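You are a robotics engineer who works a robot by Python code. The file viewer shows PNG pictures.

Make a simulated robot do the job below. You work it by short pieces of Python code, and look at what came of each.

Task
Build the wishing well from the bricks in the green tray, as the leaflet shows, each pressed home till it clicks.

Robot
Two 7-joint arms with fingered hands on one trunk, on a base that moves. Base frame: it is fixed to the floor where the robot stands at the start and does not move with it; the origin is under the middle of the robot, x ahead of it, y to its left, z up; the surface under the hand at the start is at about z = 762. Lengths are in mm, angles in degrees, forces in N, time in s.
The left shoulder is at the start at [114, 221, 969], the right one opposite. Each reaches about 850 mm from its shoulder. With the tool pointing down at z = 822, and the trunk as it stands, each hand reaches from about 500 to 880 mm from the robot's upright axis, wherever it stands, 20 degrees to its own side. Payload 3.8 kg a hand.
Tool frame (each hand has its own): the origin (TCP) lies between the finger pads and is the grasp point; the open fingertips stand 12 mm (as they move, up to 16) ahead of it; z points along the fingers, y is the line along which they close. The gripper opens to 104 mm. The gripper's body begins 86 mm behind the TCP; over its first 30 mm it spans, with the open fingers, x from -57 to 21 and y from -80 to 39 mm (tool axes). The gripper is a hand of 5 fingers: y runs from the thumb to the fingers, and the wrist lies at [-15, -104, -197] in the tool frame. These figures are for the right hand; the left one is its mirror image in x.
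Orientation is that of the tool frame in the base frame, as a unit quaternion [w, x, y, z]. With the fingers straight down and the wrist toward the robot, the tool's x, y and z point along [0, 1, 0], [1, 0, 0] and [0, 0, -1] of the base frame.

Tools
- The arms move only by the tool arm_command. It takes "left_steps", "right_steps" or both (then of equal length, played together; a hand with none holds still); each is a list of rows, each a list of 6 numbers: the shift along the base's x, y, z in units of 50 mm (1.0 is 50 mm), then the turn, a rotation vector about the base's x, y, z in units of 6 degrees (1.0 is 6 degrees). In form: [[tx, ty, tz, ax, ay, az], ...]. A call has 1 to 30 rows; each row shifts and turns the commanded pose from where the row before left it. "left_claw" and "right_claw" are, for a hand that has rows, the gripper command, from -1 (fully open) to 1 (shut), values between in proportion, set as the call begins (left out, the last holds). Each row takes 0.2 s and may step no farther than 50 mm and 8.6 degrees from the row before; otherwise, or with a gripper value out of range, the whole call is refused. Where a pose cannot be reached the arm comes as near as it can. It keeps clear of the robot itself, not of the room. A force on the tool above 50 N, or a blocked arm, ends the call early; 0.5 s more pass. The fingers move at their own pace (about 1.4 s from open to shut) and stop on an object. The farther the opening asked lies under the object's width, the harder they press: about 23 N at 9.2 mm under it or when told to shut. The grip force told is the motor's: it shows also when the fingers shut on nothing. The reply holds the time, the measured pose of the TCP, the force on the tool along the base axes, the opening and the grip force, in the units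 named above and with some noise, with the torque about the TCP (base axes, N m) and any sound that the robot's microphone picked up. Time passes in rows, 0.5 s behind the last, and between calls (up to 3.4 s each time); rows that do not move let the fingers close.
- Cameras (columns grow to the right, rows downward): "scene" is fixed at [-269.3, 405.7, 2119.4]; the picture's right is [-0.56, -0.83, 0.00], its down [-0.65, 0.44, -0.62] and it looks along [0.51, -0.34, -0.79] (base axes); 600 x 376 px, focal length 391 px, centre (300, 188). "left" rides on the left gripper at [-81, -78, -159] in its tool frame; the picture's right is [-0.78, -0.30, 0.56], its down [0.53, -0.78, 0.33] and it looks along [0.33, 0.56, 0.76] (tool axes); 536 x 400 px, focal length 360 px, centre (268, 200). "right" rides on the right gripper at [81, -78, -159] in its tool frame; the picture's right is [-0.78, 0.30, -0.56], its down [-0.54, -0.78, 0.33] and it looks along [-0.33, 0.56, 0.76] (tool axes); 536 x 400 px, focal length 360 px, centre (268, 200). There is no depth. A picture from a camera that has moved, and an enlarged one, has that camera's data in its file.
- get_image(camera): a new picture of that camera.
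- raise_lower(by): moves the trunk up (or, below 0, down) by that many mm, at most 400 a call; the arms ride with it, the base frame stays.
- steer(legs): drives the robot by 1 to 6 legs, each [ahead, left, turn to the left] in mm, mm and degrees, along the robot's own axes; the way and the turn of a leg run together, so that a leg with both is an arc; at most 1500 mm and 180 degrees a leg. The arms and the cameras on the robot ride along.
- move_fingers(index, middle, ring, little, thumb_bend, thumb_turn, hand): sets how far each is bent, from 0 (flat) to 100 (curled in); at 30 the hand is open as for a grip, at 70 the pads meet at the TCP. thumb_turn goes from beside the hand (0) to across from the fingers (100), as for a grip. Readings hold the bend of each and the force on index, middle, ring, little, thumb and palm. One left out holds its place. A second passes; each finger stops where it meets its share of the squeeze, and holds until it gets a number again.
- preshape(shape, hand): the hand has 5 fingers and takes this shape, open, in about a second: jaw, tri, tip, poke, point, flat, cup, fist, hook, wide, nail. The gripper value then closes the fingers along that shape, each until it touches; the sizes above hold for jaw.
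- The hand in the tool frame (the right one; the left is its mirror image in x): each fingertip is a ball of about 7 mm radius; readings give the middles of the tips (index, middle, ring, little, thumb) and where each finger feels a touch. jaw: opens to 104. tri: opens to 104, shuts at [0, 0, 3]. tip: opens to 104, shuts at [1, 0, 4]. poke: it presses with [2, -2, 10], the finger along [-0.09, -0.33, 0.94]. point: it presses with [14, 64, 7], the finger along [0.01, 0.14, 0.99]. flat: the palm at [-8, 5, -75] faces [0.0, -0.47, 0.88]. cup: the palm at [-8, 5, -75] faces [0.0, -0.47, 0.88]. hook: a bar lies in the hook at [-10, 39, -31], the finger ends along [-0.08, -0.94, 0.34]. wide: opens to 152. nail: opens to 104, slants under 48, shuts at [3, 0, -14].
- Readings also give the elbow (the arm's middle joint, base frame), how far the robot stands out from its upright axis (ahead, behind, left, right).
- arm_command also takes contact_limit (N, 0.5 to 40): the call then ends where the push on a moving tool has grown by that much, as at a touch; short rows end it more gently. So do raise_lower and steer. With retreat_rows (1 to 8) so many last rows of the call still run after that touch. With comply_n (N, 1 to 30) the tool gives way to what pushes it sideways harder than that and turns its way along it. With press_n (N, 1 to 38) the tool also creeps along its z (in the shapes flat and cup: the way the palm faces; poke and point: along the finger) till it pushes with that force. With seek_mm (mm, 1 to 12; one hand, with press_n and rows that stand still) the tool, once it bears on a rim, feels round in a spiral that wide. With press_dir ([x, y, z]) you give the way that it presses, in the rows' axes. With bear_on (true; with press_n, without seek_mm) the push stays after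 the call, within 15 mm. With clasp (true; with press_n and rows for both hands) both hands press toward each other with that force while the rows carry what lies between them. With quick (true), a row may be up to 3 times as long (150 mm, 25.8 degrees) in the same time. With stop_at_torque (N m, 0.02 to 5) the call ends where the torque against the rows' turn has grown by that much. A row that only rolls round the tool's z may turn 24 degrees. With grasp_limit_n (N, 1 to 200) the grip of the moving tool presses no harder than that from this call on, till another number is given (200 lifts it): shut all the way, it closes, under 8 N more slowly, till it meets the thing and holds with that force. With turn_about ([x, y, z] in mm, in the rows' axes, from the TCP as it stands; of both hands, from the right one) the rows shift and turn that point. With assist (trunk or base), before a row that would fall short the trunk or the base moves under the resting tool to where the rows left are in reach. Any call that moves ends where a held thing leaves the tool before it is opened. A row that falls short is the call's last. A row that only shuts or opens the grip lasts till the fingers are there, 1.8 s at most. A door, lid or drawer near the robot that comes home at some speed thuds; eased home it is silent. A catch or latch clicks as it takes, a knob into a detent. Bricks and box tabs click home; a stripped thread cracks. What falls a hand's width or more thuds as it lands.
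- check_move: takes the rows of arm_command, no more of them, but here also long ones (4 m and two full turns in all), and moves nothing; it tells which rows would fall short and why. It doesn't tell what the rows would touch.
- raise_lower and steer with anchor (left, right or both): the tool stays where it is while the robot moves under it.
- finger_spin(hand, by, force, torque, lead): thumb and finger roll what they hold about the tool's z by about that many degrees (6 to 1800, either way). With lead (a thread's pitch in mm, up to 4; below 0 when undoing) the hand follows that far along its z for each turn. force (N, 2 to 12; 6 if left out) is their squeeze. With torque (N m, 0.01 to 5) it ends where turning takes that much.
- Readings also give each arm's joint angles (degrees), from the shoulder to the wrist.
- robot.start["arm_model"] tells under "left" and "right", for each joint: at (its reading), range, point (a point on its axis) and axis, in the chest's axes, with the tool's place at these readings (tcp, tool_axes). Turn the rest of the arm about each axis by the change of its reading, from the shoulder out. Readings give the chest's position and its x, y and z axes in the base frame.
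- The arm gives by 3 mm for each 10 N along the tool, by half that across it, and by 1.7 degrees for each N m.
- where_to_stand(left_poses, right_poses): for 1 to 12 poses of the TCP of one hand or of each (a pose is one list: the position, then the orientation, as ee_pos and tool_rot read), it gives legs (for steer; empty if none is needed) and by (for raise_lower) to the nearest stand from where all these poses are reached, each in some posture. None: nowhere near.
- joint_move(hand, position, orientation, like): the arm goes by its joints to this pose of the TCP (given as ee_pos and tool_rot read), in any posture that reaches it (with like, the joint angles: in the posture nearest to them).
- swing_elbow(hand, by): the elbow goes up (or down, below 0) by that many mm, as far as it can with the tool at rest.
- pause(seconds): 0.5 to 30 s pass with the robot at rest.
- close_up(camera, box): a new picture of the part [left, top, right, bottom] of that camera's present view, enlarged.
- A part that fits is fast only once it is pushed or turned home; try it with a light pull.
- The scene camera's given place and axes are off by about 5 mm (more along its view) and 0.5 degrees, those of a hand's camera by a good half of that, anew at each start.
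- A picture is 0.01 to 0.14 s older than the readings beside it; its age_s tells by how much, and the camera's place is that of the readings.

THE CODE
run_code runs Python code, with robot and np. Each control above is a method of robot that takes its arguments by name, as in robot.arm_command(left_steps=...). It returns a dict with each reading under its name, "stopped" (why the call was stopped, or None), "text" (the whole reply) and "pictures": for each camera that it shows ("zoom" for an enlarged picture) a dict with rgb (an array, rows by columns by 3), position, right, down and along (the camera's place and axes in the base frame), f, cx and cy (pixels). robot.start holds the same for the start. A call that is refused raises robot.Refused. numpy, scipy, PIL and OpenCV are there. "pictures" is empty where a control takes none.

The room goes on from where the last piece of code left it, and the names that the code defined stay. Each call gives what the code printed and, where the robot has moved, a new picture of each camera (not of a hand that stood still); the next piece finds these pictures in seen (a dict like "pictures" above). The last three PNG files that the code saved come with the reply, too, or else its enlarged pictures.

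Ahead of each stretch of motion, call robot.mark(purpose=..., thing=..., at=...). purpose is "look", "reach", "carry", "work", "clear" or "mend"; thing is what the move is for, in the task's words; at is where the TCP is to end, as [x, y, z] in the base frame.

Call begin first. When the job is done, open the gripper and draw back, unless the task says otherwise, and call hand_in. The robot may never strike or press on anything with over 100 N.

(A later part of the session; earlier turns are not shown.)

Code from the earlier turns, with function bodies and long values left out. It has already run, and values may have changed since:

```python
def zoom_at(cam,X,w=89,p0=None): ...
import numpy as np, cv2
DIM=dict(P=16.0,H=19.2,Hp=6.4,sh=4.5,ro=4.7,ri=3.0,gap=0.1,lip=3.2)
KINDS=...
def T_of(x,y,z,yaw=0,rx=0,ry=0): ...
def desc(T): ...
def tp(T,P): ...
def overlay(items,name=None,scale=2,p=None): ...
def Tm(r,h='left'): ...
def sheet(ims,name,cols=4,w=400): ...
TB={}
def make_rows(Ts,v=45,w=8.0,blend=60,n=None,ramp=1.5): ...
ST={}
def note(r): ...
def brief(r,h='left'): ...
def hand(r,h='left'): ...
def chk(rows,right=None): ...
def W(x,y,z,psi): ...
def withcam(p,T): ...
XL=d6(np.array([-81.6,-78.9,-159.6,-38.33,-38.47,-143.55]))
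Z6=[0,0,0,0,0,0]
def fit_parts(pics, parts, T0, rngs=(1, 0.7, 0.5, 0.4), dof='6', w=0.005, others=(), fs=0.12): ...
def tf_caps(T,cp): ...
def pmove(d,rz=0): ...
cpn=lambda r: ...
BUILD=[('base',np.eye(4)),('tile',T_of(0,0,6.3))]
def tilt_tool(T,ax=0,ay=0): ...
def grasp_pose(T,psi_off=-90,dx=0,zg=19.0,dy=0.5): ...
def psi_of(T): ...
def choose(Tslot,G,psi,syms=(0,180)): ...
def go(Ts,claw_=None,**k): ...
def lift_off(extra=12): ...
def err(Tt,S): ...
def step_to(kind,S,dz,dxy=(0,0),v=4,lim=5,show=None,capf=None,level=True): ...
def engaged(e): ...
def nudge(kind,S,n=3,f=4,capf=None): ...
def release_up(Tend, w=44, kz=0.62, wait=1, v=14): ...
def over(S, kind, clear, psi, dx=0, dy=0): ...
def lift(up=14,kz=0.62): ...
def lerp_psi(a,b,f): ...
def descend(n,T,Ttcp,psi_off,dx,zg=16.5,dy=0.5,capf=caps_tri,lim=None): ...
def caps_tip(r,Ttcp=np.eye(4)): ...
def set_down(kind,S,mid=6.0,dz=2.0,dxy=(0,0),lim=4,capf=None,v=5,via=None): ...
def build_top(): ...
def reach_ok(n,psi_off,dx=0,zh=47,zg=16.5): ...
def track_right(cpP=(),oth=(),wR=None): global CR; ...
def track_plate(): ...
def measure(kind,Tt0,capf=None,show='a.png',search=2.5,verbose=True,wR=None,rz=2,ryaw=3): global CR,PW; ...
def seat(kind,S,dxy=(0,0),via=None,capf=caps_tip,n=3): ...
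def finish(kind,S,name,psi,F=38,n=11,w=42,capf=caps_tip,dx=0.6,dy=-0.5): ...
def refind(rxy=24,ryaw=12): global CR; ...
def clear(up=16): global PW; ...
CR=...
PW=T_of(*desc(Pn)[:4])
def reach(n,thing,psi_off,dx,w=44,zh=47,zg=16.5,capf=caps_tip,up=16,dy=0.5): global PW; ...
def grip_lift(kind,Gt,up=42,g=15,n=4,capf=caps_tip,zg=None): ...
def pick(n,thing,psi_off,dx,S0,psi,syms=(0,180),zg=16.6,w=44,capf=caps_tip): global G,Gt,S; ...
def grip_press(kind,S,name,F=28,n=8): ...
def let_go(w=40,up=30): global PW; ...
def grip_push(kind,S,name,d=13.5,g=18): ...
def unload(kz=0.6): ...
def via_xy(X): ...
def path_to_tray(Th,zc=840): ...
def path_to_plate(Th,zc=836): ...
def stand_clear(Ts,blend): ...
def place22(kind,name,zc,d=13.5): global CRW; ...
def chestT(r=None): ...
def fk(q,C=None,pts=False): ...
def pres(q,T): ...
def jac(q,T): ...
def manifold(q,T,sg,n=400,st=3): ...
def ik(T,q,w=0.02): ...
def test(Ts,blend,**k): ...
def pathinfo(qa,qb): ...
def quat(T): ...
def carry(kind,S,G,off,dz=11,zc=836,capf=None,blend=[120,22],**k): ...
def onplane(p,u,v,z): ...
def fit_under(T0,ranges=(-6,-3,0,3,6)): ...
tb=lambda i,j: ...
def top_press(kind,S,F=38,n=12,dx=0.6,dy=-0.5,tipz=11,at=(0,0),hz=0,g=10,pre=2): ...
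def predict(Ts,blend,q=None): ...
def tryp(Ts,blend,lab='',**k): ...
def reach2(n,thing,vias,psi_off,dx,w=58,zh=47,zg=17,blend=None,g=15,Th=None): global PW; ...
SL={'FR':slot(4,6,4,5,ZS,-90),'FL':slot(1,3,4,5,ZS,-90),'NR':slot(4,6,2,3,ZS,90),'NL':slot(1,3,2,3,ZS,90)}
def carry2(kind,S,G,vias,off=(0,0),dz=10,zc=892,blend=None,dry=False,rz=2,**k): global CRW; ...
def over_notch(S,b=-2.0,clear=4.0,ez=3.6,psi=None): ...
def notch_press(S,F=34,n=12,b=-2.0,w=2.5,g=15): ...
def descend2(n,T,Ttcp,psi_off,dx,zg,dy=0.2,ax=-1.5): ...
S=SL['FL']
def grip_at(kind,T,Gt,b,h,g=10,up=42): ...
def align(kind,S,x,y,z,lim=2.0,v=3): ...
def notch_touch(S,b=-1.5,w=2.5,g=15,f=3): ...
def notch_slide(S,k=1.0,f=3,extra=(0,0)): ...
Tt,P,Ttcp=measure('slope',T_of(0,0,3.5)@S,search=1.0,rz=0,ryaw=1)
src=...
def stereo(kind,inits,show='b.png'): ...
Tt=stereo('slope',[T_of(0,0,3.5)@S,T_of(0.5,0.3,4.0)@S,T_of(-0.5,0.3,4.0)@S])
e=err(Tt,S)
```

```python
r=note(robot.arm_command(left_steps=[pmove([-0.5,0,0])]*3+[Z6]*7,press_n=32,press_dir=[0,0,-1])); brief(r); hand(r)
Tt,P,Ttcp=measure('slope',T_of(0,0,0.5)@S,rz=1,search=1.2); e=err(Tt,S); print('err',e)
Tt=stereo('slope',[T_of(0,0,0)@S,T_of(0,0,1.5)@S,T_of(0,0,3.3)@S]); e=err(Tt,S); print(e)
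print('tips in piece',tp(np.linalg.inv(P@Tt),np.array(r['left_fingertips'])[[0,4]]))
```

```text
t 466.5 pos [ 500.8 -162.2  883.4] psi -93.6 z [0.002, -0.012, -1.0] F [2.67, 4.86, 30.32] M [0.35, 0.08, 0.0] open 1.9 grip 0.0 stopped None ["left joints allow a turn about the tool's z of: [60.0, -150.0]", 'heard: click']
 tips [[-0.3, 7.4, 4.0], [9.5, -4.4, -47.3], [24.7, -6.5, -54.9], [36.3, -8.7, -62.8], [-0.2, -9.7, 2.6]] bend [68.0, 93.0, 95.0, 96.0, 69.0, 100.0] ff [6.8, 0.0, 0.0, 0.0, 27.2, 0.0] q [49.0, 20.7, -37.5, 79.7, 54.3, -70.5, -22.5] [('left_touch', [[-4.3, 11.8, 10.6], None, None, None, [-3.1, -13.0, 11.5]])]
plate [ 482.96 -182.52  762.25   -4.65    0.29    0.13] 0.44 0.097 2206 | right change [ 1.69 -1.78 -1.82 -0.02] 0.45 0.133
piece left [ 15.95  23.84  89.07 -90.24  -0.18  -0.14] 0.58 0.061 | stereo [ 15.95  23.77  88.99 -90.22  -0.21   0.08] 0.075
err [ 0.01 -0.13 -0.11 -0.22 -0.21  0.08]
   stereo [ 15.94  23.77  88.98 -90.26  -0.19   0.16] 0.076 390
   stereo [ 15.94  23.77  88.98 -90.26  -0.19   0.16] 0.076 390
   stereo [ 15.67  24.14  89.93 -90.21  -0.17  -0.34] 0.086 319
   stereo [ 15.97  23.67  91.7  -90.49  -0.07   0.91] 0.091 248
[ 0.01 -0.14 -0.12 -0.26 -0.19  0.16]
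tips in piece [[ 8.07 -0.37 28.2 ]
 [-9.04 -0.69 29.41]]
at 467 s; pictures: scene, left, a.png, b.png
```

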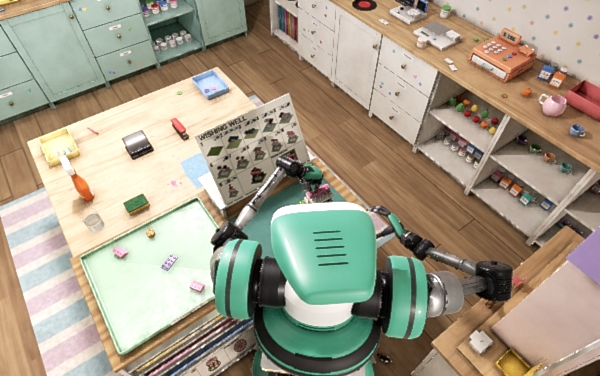

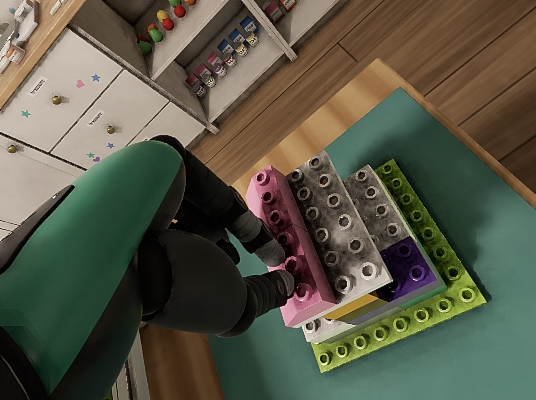

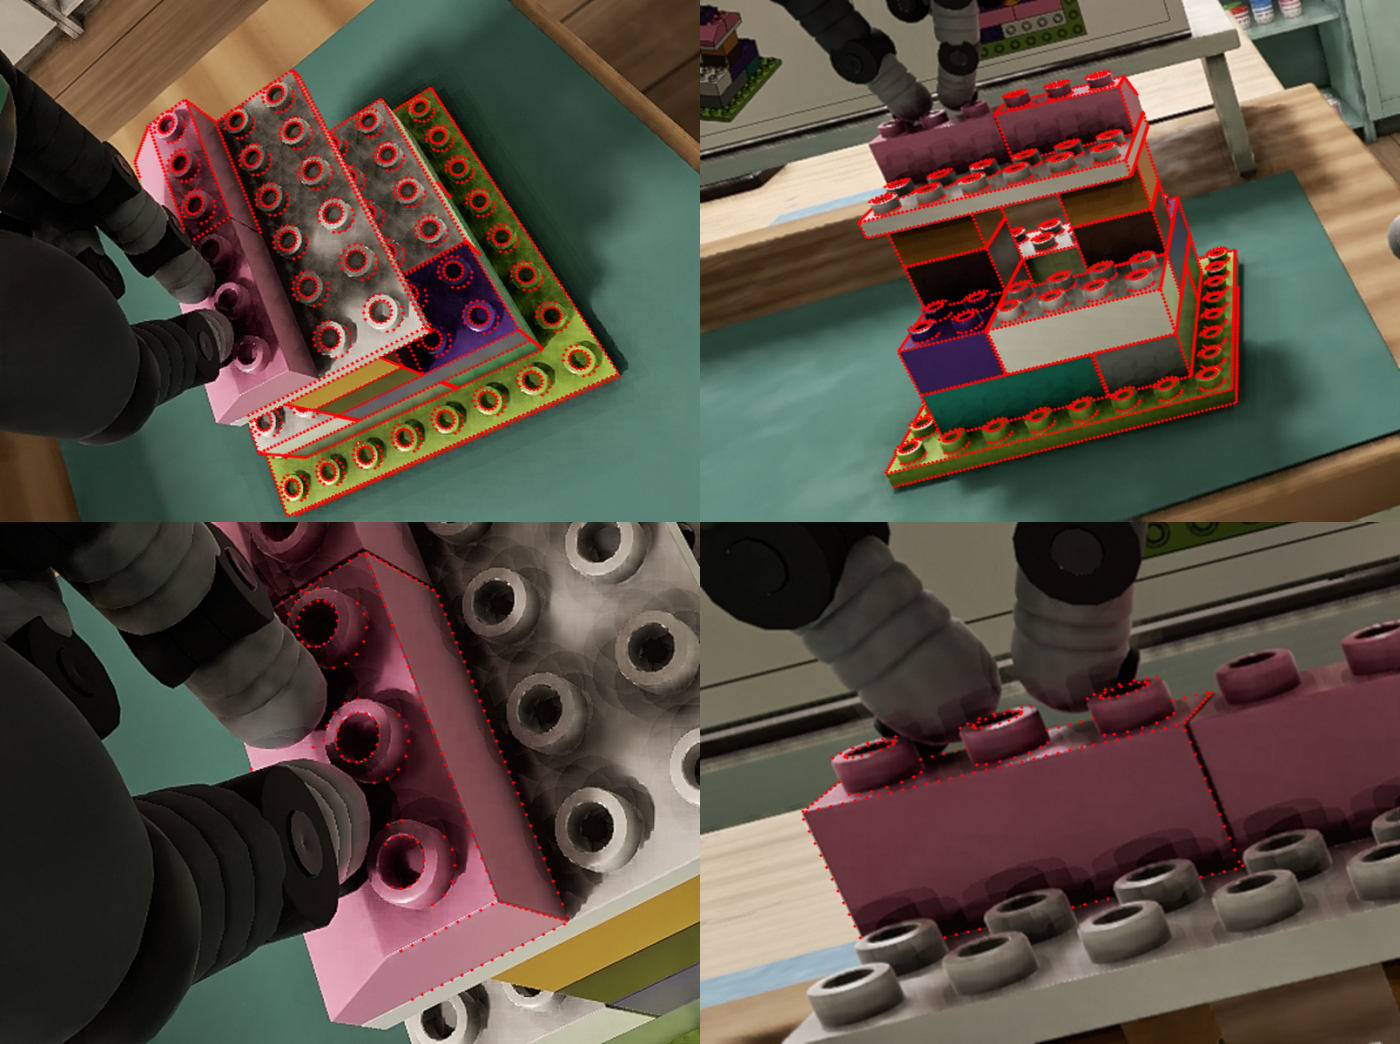

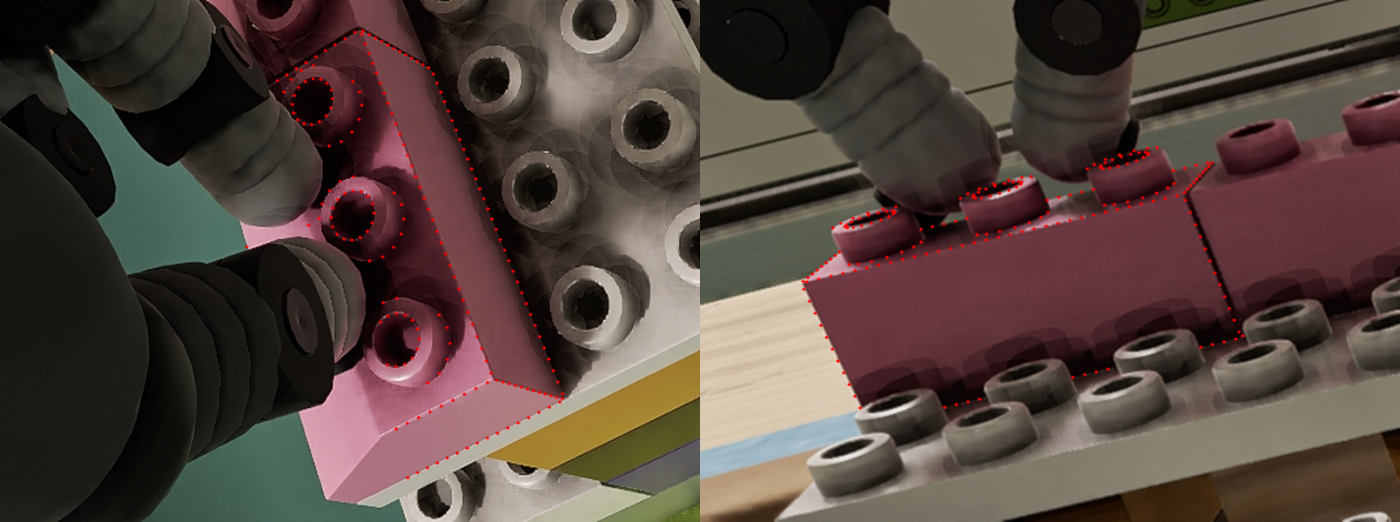

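```python
BUILD.append(('slope',S.copy())); del TB['s2']
T=Tm(ST['r']); 
def lifted(Ts,bl,lab):
    rows=make_rows(Ts,blend=bl); rows[0][2]+=max(0,ST['r']['left_ft_force'][2])*0.62/50
    t=chk(rows[:30]); print(lab,len(rows),'stand %.0f'%stand_clear(Ts,bl),t.split('\n')[0][:260],predict(Ts,bl))
T0=W(T[0,3],T[1,3],898,psi_of(T))
Th=grasp_pose(TB['s4'],180,dx=-3,zg=47); Tg=grasp_pose(TB['s4'],180,dx=-3,zg=17)
lifted([T,T0,W(525,190,880,-40),Th,Tg],[8,120,1],'s4')
for zh,ax in((47,0),(40,0),(34,0),(47,5),(40,3)):
    Th=tilt_tool(grasp_pose(TB['s1'],180,dx=1.5,zg=zh),ax); Tg=tilt_tool(grasp_pose(TB['s1'],180,dx=1.5,zg=18.6),-1.5)
    lifted([T,T0,W(520,170,870,-35),W(490,330,815,10),Th,Tg],[8,120,60,1],'s1 %s %s'%(zh,ax))
```

```text
s4 21 stand 41 every row is in reach (array([-13.86,  47.16,  41.79,  67.19,  32.3 , -53.02,  25.2 ]), np.float64(0.0030946128727616), np.float64(52.78019912826614))
s1 47 0 19 stand 55 every row is in reach (array([-48.43,   4.87,  27.33, 139.89, -10.62, -73.56,  67.26]), np.float64(0.7253707371299924), np.float64(50.96008176811354))
s1 40 0 19 stand 55 every row is in reach (array([-48.48,   4.96,  27.31, 139.89, -10.6 , -73.58,  67.35]), np.float64(0.0026203675237116914), np.float64(50.96008176811354))
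s1 34 0 19 stand 55 every row is in reach (array([-48.45,   4.91,  27.32, 139.89, -10.61, -73.57,  67.3 ]), np.float64(0.0026203675237116914), np.float64(50.96008176811354))
s1 47 5 19 stand 55 every row is in reach (array([-48.65,   5.28,  27.24, 139.89, -10.53, -73.64,  67.69]), np.float64(0.0026203675237116914), np.float64(50.96008176811354))
s1 40 3 19 stand 55 every row is in reach (array([-48.56,   5.12,  27.27, 139.89, -10.57, -73.61,  67.53]), np.float64(0.0026203675237116914), np.float64(50.96008176811354))
at 467 s; pictures: scene
```

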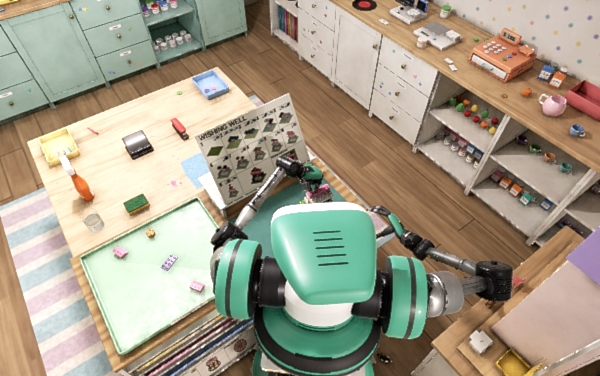

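```python
ok=clear(up=14); print(ok)
if ok:
    T=Tm(ST['r']); vias=[W(520,170,872,-35),W(490,330,816,10)]
    if T[2,3]<893: vias=[W(T[0,3],T[1,3]+10,898,psi_of(T))]+vias
    o=reach2('s1','pink slope brick',vias,180,-3,zh=42,zg=16.8,blend=[8,120,60][-len(vias):],g=15)
```

```text
t 467.5 pos [ 499.7 -157.5  899.2] psi -93.8 z [-0.004, -0.006, -1.0] F [0.1, 0.5, -0.2] M [-0.04, 0.0, 0.0] open 1.9 grip 0.0 stopped None ["left joints allow a turn about the tool's z of: [60.0, -150.0]"]
 tips [[-1.4, 9.0, 4.1], [9.5, -4.4, -47.3], [24.7, -6.5, -54.9], [36.3, -8.7, -62.8], [-0.5, -8.7, 2.7]] bend [67.0, 93.0, 95.0, 96.0, 69.0, 100.0] ff [0.0, 0.0, 0.1, 0.1, 0.2, 0.0] q [49.7, 21.6, -36.9, 82.4, 55.0, -73.3, -20.9] []
plate now [ 483.38 -182.78  760.43   -4.65   -0.     -0.01] 0.435
True
t 471.9 pos [438.5 399.1 807.1] psi 35.4 z [-0.001, -0.002, -1.0] F [0.0, 0.7, -0.2] M [0.01, -0.01, 0.01] open 56.4 grip 0.0 stopped None ["left joints allow a turn about the tool's z of: [0.0, -50.0]"]
 tips [[-0.2, 35.8, 4.2], [9.5, -4.4, -47.3], [24.7, -6.5, -54.9], [36.3, -8.7, -62.8], [0.1, -37.3, 4.0]] bend [47.0, 93.0, 95.0, 96.0, 49.0, 100.0] ff [0.0, 0.0, 0.0, 0.0, 0.0, 0.0] q [-52.7, 10.1, 30.7, 143.7, -3.5, -77.3, 70.6] []
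plate now [ 483.36 -183.03  760.94   -4.67   -0.01   -0.13] 0.416
s1 [ 437.82  395.99  766.24 -144.87] moved [-1.04 -0.4   0.34  0.14] score 0.7 0.063 274 in tool [-2.36 -2.53 41.87]
at 472 s; pictures: scene, left, a.png
```

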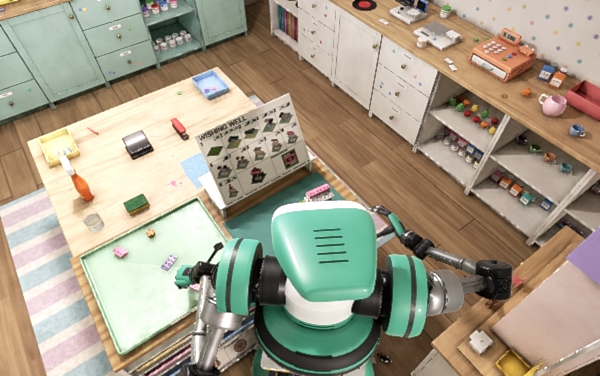

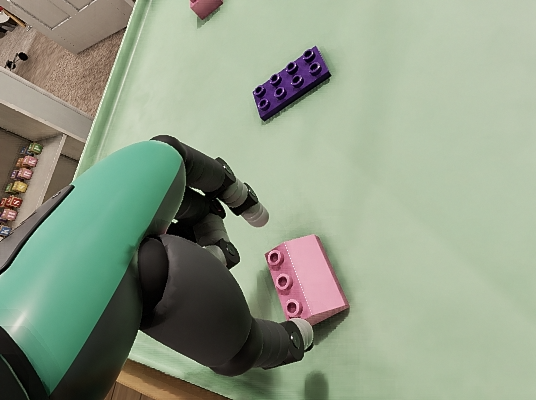

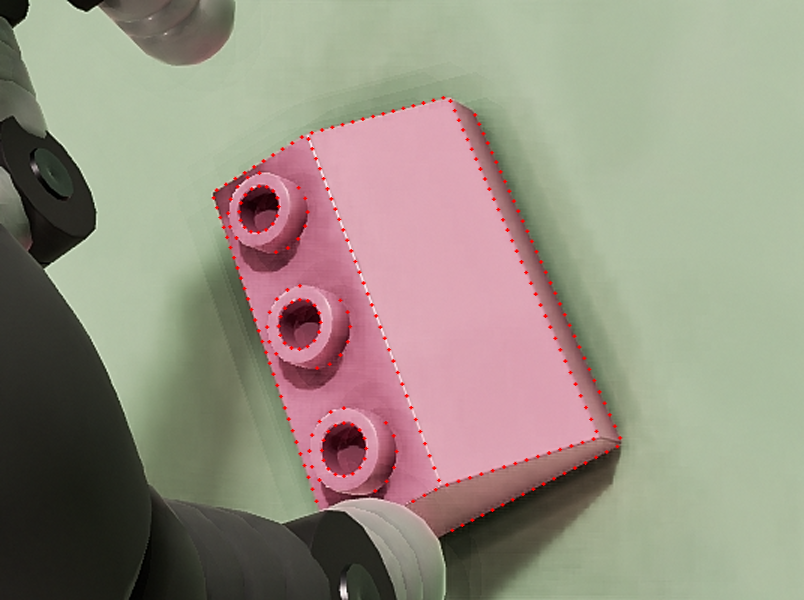

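```python
T,Ttcp,s=o; S=SL['NR']; ST['dest']=[float(x) for x in tp(PW@S,[0,-3,17+3.5])]
T,Ttcp,Gt,s=descend2('s1',T,Ttcp,180,-3,17.3,ax=0)
tips=tp(np.linalg.inv(Gt),np.array(ST['r']['left_fingertips'])[[0,4]]).mean(0)
if s>0.4 and abs(tips[0])<3 and abs(tips[1]+3)<2.5 and 11.5<tips[2]<16 and abs(ST['r']['left_ft_force'][2])<3:
    G=grip_at('slope',T,Gt,-3,13.5,g=15,up=18)
    Tp=PW@S@np.linalg.inv(G); print('place at',Tp[:3,3],psi_of(Tp),Tp[:3,2])
    vias=[W(495,330,822,10),W(515,160,885,-32)]
    rows=carry2('slope',S,G,vias,off=(-5,0),dz=11,zc=901,blend=[60,120,16],dry=True)
```

```text
t 472.7 pos [436.6 396.3 784.5] psi 34.8 z [0.003, 0.005, -1.0] F [0.3, 0.5, 0.4] M [-0.01, -0.04, 0.01] open 56.4 grip 0.0 stopped None ["left joints allow a turn about the tool's z of: [270.0, -60.0]"]
s1 [ 438.36  396.68  764.94 -144.89] moved [ 0.54  0.69 -1.3  -0.02] score 0.636 0.062 270 in tool [-1.96  0.43 19.02]
tips in piece [[-35.31  -1.52  14.98]
 [ 37.78  -2.19  14.87]]
corr [-0.15  1.29 -1.43]
t 474.0 pos [436.7 398.8 783.3] psi 34.8 z [0.0, 0.004, -1.0] F [0.2, 0.21, 0.01] M [0.01, 0.02, 0.02] open 42.0 grip 15.2 stopped None ["left joints allow a turn about the tool's z of: [270.0, -60.0]"]
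 tips [[-0.4, 29.5, 3.3], [9.3, -3.6, -50.9], [24.4, -6.9, -59.5], [36.5, -8.0, -64.1], [-0.1, -27.5, 3.0]] bend [53.0, 95.0, 98.0, 99.0, 54.0, 100.0] ff [13.8, 0.0, 0.0, 0.1, 13.8, 0.0] q [-53.4, 11.7, 27.3, 140.2, -6.7, -73.9, 74.0] [('left_touch', [[0.7, 25.1, 3.8], None, None, None, [0.8, -23.2, 2.1]])]
t 475.0 pos [435.9 399.1 800. ] psi 34.8 z [0.0, 0.004, -1.0] F [-0.8, -0.8, -0.7] M [0.01, -0.03, 0.01] open 41.2 grip 15.1 stopped None ["left joints allow a turn about the tool's z of: [270.0, -50.0]"]
 tips [[0.5, 27.7, 4.2], [8.4, -3.0, -58.1], [25.1, -5.2, -64.7], [37.4, -4.6, -70.1], [-0.1, -27.5, 3.0]] bend [53.0, 100.0, 100.0, 100.0, 55.0, 100.0] ff [14.3, 0.0, 0.0, 0.0, 14.3, 0.1] q [-54.1, 11.5, 29.0, 143.1, -5.0, -76.1, 72.9] [('left_touch', [[0.2, 24.4, 3.9], None, None, None, [0.6, -22.9, 2.7]])]
in hand [ -2.56  -0.49 -16.9   89.72   0.51   0.26] score 0.67 0.048 239 [0.15 0.11 0.22 0.24 0.24 0.15]
tips in piece [[-27.08  -3.13  12.96]
 [ 28.12  -2.26  13.66]]
place at [ 468.05 -205.11  866.95] -94.39409575416681 [ 0.   -0.01 -1.  ]
 19 stand 67 every row is in reach
at 475 s; pictures: scene, left, a.png, b.png
```

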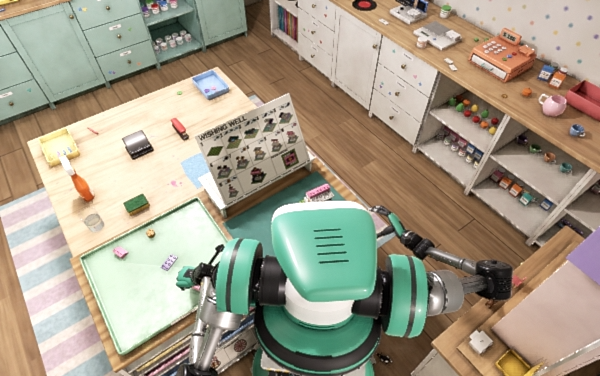

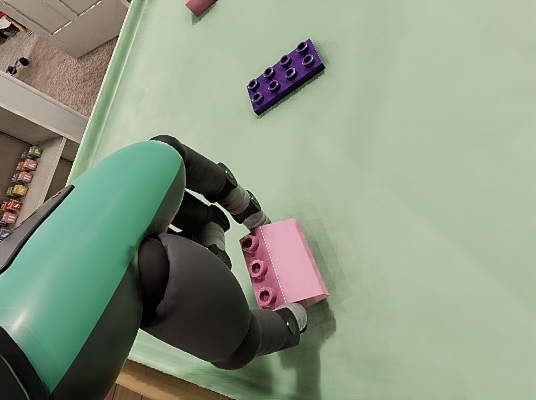

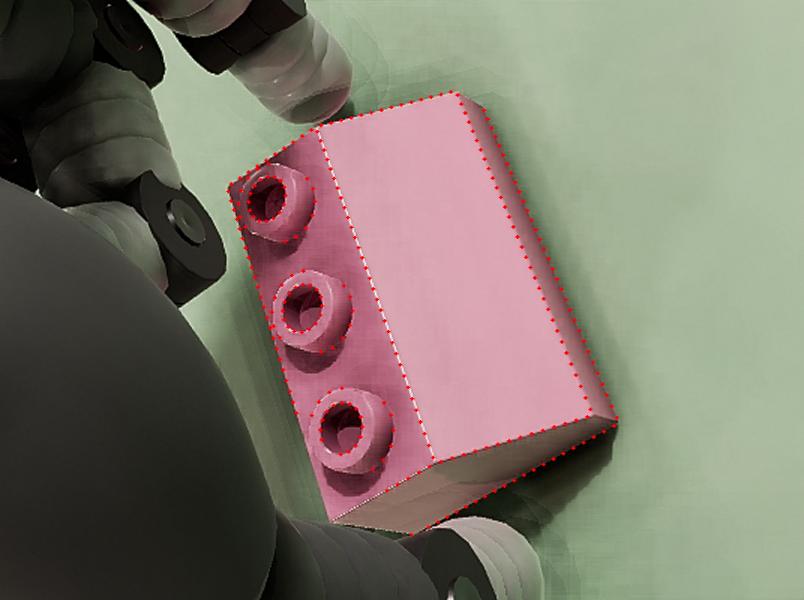

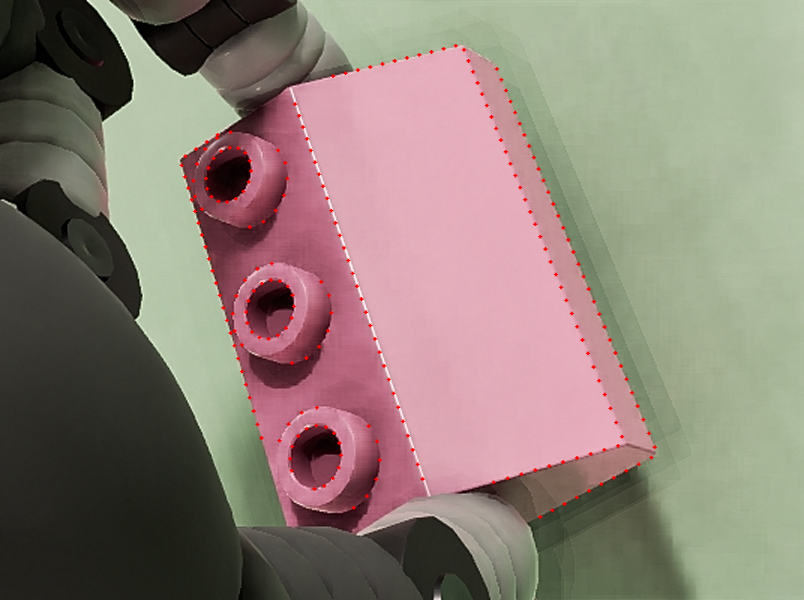

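```python
e=carry2('slope',S,G,vias,off=(-5,0),dz=11,zc=901,blend=[60,120,16])
```

```text
t 479.3 pos [ 463.8 -204.7  878.2] psi -94.4 z [0.008, -0.006, -1.0] F [0.4, 0.8, 0.4] M [0.01, -0.01, -0.02] open 41.2 grip 15.4 stopped None ["left joints allow a turn about the tool's z of: [50.0, -130.0]"]
 tips [[0.5, 27.7, 4.2], [8.4, -3.0, -58.1], [25.7, -5.4, -66.2], [36.9, -5.3, -71.2], [-1.7, -27.9, 3.0]] bend [53.0, 100.0, 100.0, 100.0, 55.0, 100.0] ff [13.5, 0.0, 0.0, 0.1, 13.6, 0.0] q [52.0, 15.5, -43.3, 76.8, 51.4, -68.2, -17.8] [('left_touch', [[0.1, 24.4, 3.9], None, None, None, [-1.7, -22.5, 3.3]])]
elbow [395.8, 214.5, 1020.1]
plate [ 483.55 -183.44  761.34   -4.57    0.15    0.17] 0.51 0.087 1336 | right change [ 0.17 -0.02 -0.04 -0.  ] 0.45 0.135
piece left [-20.45 -22.86  99.57  90.96   0.06   0.03] 0.56 0.063 | stereo [-20.4  -22.99  99.52  90.94  -0.09  -0.07] 0.075
err [-4.46  0.92 10.42  0.94 -0.09 -0.07] True in hand [ -3.01  -0.68 -17.26  90.67   0.3    0.38]
at 479 s; pictures: scene, left, a.png
```

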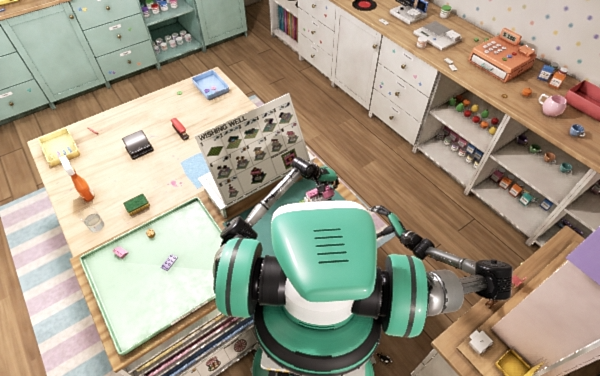

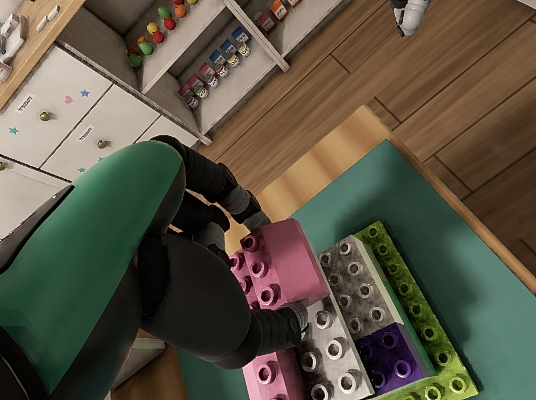

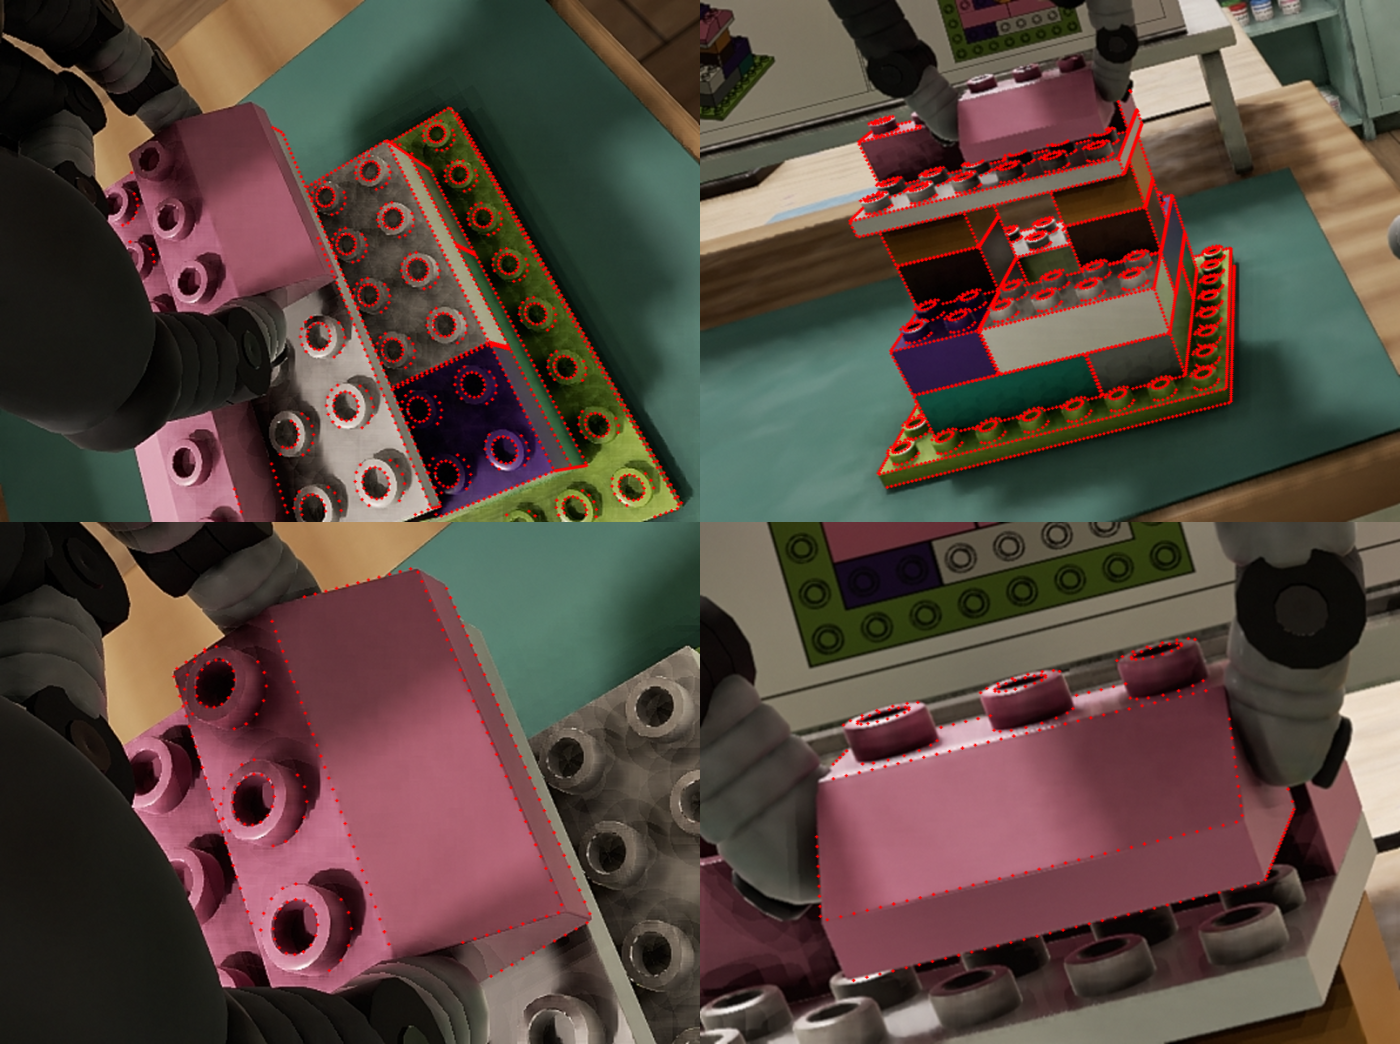

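```python
e=seat('slope',S,dxy=(-0.3,0))
```

```text
t 481.0 pos [ 468.  -206.1  873.1] psi -95.0 z [0.002, -0.004, -1.0] F [0.6, 0.1, 0.8] M [0.0, -0.02, -0.02] open 41.2 grip 15.4 stopped stopped in row 4 (left hand): the force on the tool changed by as much as was asked; the commanded pose now lies on the row's line, as far along as the tool got ["left joints allow a turn about the tool's z of: [50.0, -130.0]", "stopped in row 4 (left hand): the force on the tool changed by as much as was asked; the commanded pose now lies on the row's line, as far along as the tool got"]
plate [ 483.35 -183.36  761.07   -4.71    0.2    -0.01] 0.49 0.090 1271 | right change [-0.2   0.1   0.1   0.03] 0.44 0.135
piece left [-16.53 -25.07  93.34  89.8    0.38  -0.06] 0.55 0.064 | stereo [-16.41 -25.22  93.21  89.72   0.12  -0.3 ] 0.07
err [-0.48 -1.31  4.11 -0.28  0.12 -0.3 ] True
t 481.9 pos [ 468.  -205.6  872.8] psi -95.0 z [0.002, -0.006, -1.0] F [0.44, -0.57, 3.56] M [0.02, 0.03, 0.0] open 41.2 grip 14.4 stopped None ["left joints allow a turn about the tool's z of: [50.0, -130.0]"]
plate [ 483.38 -182.73  761.6    -4.68    0.18    0.04] 0.53 0.087 1263 | right change [ 0.51  0.18 -0.37 -0.  ] 0.45 0.135
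piece left [-16.57 -24.64  93.39  89.75   0.41  -0.03] 0.55 0.064 | stereo [-16.46 -24.8   93.24  89.65   0.12  -0.27] 0.071
err [-0.52 -0.9   4.14 -0.35  0.12 -0.27]
t 482.9 pos [ 468.6 -206.3  871.2] psi -94.5 z [-0.0, -0.006, -1.0] F [0.32, -1.27, 3.35] M [0.04, 0.02, 0.02] open 41.2 grip 14.4 stopped None ["left joints allow a turn about the tool's z of: [50.0, -130.0]"]
plate [ 482.49 -184.61  760.42   -4.58    0.13    0.09] 0.48 0.089 1264 | right change [-0.31 -0.09  0.18 -0.05] 0.44 0.135
piece left [-16.07 -23.78  92.58  89.97   0.18   0.22] 0.56 0.059 | stereo [-15.97 -23.93  92.46  89.9   -0.06  -0.  ] 0.073
err [-0.03 -0.02  3.36 -0.1  -0.06 -0.  ]
engaged True
 tips [[-0.6, 28.7, 4.4], [8.4, -3.0, -58.1], [25.7, -5.4, -66.2], [36.9, -5.3, -71.2], [0.3, -28.4, 3.4]] bend [53.0, 100.0, 100.0, 100.0, 55.0, 100.0] ff [14.9, 0.0, 0.0, 0.0, 13.7, 0.1] q [52.0, 15.1, -43.1, 74.7, 52.2, -67.4, -19.5] [('left_touch', [[-0.6, 24.9, 3.6], None, None, None, [0.2, -23.7, 3.0]])]
at 483 s; pictures: scene, left, a.png
```

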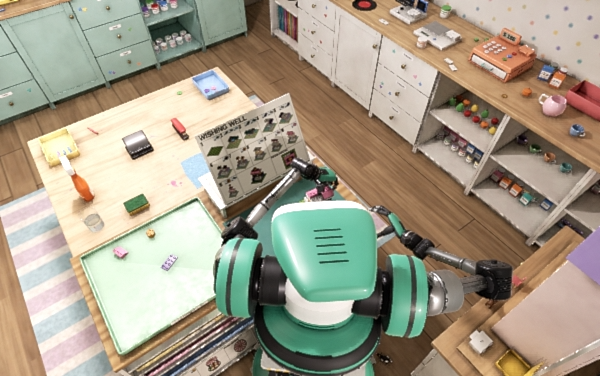

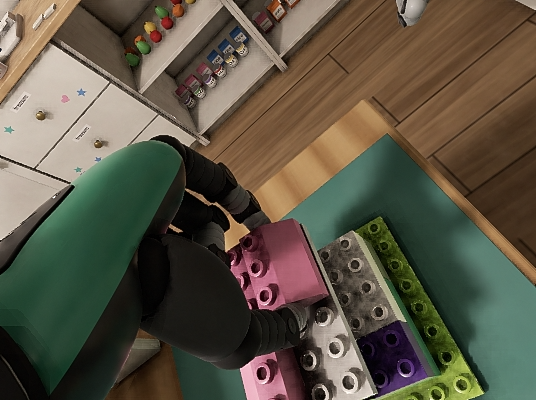

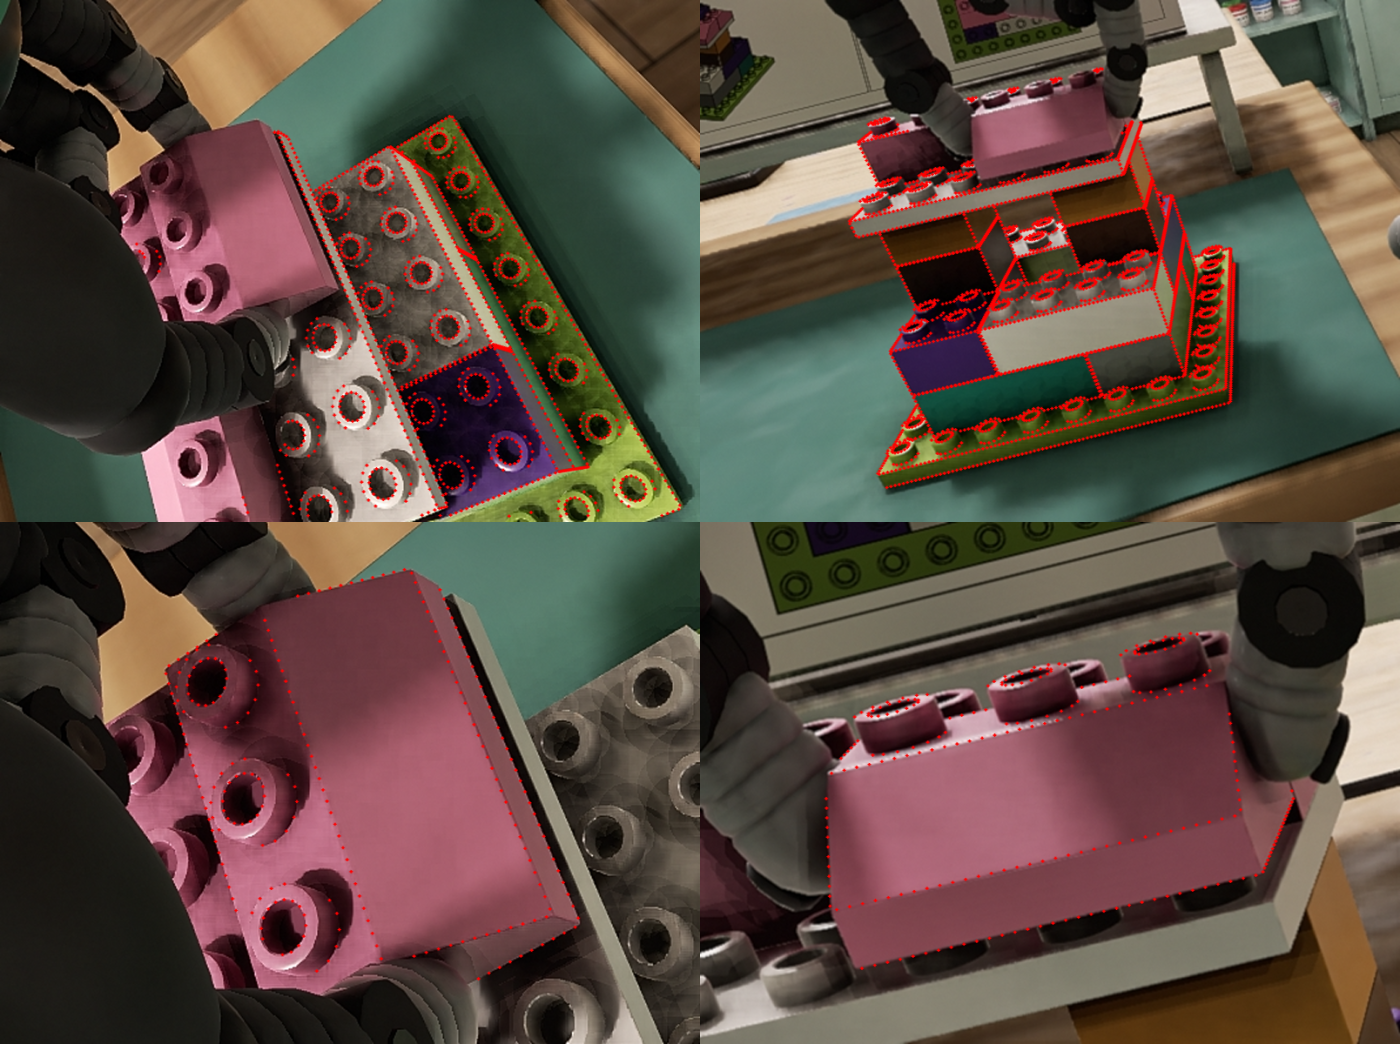

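```python
Te=over_notch(S,b=-1.2)
robot.mark(purpose='work',thing=ST['thing'],at=[float(x) for x in Te[:3,3]-[0,0,10]])
r=release_up(Te,w=56,wait=1); hand(r)
Tt,P,Ttcp=measure('slope',T_of(0,0,3.4)@S,search=1.2,rz=1); e=err(Tt,S); print('err',e,engaged(e))
if engaged(e) and ST['ok']:
    r=notch_press(S,F=32,n=10,b=-1.2)
    Tt,P,Ttcp=measure('slope',T_of(0,0,0.5)@S,rz=1,search=1.2); e=err(Tt,S); print('err',e)
    print('tips in piece',tp(np.linalg.inv(P@Tt),np.array(r['left_fingertips'])[[0,4]]))
```

```text
t 484.2 pos [ 465.9 -206.   892. ] psi -94.5 z [0.002, -0.006, -1.0] F [1.1, -0.5, -0.6] M [0.01, 0.01, 0.01] open 56.7 grip 0.0 stopped None ["left joints allow a turn about the tool's z of: [50.0, -130.0]"]
 tips [[0.3, 35.0, 4.1], [7.9, -3.8, -49.7], [24.8, -7.2, -59.3], [35.3, -7.8, -65.2], [0.3, -36.3, 3.4]] bend [47.0, 95.0, 97.0, 99.0, 49.0, 100.0] ff [0.0, 0.0, 0.1, 0.0, 0.1, 0.0] q [53.5, 15.2, -42.7, 76.5, 52.3, -70.0, -17.8] []
plate [ 483.67 -184.37  761.52   -4.55    0.09    0.12] 0.52 0.090 1362 | right change [-0.13  0.14  0.06  0.  ] 0.45 0.134
piece left [-16.01 -23.77  92.64  89.96   0.04   0.02] 0.57 0.054 | stereo [-15.9  -23.91  92.43  89.99  -0.03  -0.06] 0.07
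err [ 0.03 -0.    3.33 -0.01 -0.03 -0.06] True
t 486.5 pos [ 465.9 -206.4  892.1] psi -94.5 z [0.002, -0.006, -1.0] F [0.06, -0.14, 0.09] M [-0.02, -0.02, 0.0] open 1.8 grip 0.0 stopped None ["left joints allow a turn about the tool's z of: [50.0, -130.0]"]
 tips [[-1.3, 8.1, 4.6], [8.2, -4.6, -47.1], [24.0, -8.1, -55.8], [37.1, -8.8, -61.4], [-0.3, -8.4, 3.0]] bend [68.0, 93.0, 95.0, 96.0, 69.0, 100.0] ff [0.0, 0.0, 0.1, 0.0, 0.0, 0.1] q [53.5, 15.1, -42.7, 76.4, 52.3, -70.0, -17.8] []
shift [ 1.16 -0.51 -4.08]
t 489.2 pos [ 467.1 -206.7  880.6] psi -94.5 z [0.004, -0.012, -1.0] F [-1.25, 5.51, 25.92] M [0.3, 0.06, -0.01] open 4.8 grip 9.0 stopped None ["left joints allow a turn about the tool's z of: [50.0, -130.0]", 'heard: click']
 tips [[-2.7, 3.8, 2.7], [7.7, -3.9, -57.5], [24.5, -6.3, -64.5], [36.1, -6.4, -69.2], [-1.1, -6.4, 0.5]] bend [71.0, 100.0, 100.0, 100.0, 68.0, 100.0] ff [0.0, 0.0, 0.0, 0.0, 37.2, 0.0] q [52.9, 14.5, -42.9, 74.3, 52.0, -67.9, -19.3] [('left_touch', [None, None, None, None, [-1.9, -6.3, 9.7]])]
plate [ 482.7  -182.81  761.28   -4.61    0.24    0.07] 0.47 0.092 1307 | right change [ 2.13 -2.   -2.32  0.05] 0.43 0.136
piece left [-16.03 -24.04  88.49  89.85   0.78   0.53] 0.70 0.061 | stereo [-16.01 -23.98  89.1   90.06   0.08  -0.85] 0.085
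err [-0.07 -0.07  0.    0.06  0.08 -0.85]
tips in piece [[-4.26  0.43 27.53]
 [ 5.98 -1.19 29.56]]
at 489 s; pictures: scene, left, a.png
```

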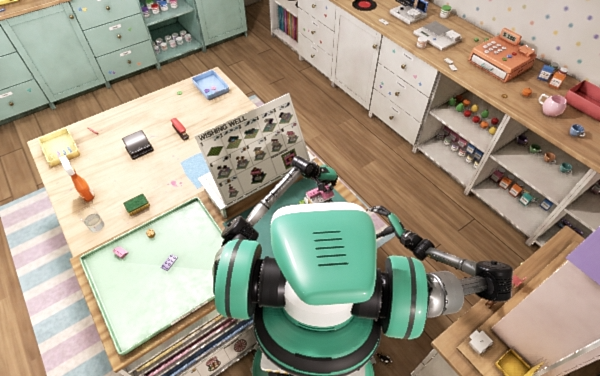

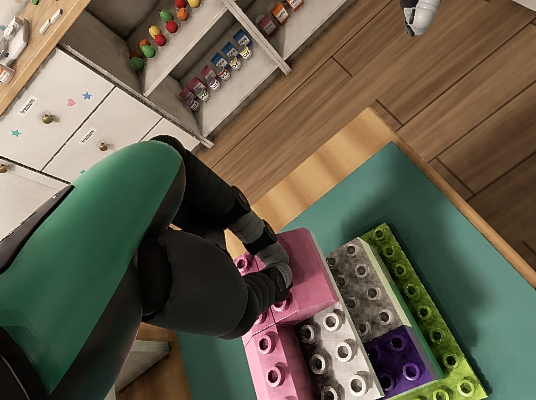

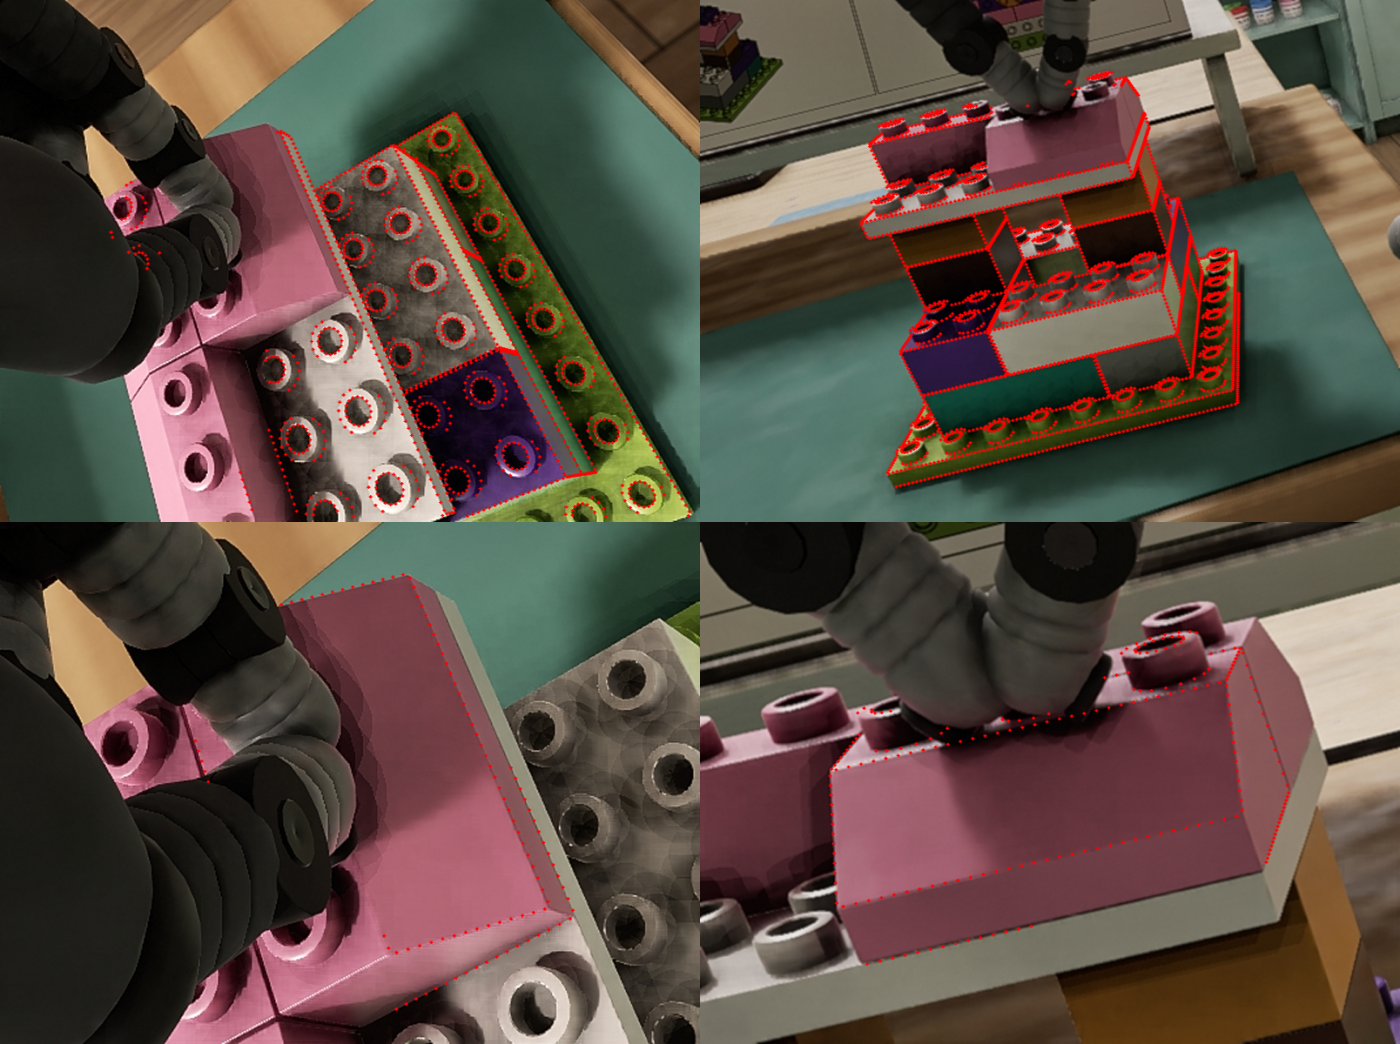

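```python
ok=clear(up=14); print(ok)
Tt,P,Ttcp=measure('slope',S,rz=1,search=1.2,show='b.png'); e=err(Tt,S); print('err',e)
if ok and abs(e[2])<0.35:
    BUILD.append(('slope',S.copy())); del TB['s1']
    T=Tm(ST['r']); vias=[W(522,190,882,-40)]
    if T[2,3]<895: vias=[W(T[0,3],T[1,3]+8,899,psi_of(T))]+vias
    Th=tilt_tool(grasp_pose(TB['s4'],180,dx=-2.2,zg=47,dy=0.2),-1.5)
    o=reach2('s4','pink slope brick',vias,180,-2.2,zg=19.5,blend=[8,120][-len(vias):],g=12,Th=Th)
```

```text
t 490.3 pos [ 467.2 -202.3  893.8] psi -94.5 z [0.002, -0.0, -1.0] F [0.0, 0.9, 0.4] M [0.02, -0.03, -0.02] open 3.4 grip 0.1 stopped stopped in row 2 (left hand): the held thing left the tool; the commanded pose is now the measured one ["left joints allow a turn about the tool's z of: [50.0, -140.0]", 'stopped in row 2 (left hand): the held thing left the tool; the commanded pose is now the measured one']
 tips [[-2.3, 7.7, 4.3], [9.5, -4.0, -49.1], [25.6, -6.8, -58.6], [37.4, -7.7, -64.3], [0.1, -10.0, 3.5]] bend [68.0, 94.0, 97.0, 98.0, 69.0, 100.0] ff [0.1, 0.0, 0.1, 0.0, 0.0, 0.0] q [53.1, 15.8, -42.3, 77.6, 52.2, -70.7, -17.6] []
plate now [ 483.53 -183.65  760.21   -4.59   -0.03   -0.04] 0.431
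True
plate [ 481.25 -183.59  762.09   -4.61    0.14    0.16] 0.51 0.087 1478 | right change [-0.    0.04  0.01  0.01] 0.44 0.134
piece left [-16.   -24.02  88.73  89.73  -0.14   0.24] 0.60 0.065 | stereo [-16.03 -23.94  89.11  90.     0.01  -0.37] 0.083
err [-0.09 -0.04  0.01 -0.    0.01 -0.37]
t 495.0 pos [729.2 587.8 809.8] psi 24.1 z [0.022, 0.007, -1.0] F [0.2, -0.4, -0.4] M [0.0, -0.02, 0.01] open 58.0 grip 0.0 stopped None ["left joints allow a turn about the tool's z of: [60.0, -90.0]"]
 tips [[0.5, 36.3, 4.1], [8.7, -4.5, -46.8], [25.2, -6.3, -55.4], [36.6, -7.5, -62.5], [-0.7, -36.7, 2.5]] bend [47.0, 93.0, 95.0, 96.0, 48.0, 100.0] ff [0.1, 0.0, 0.0, 0.0, 0.0, 0.0] q [-24.5, 51.6, 42.9, 72.7, 37.7, -52.3, 32.2] []
plate now [ 483.58 -183.37  760.83   -4.62    0.01   -0.12] 0.463
s4 [ 731.04  584.11  766.29 -156.05] moved [ 1.54  0.85  0.39 -0.1 ] score 0.704 0.062 281 in tool [-3.18  0.42 44.41]
at 495 s; pictures: scene, left, b.png, a.png
```

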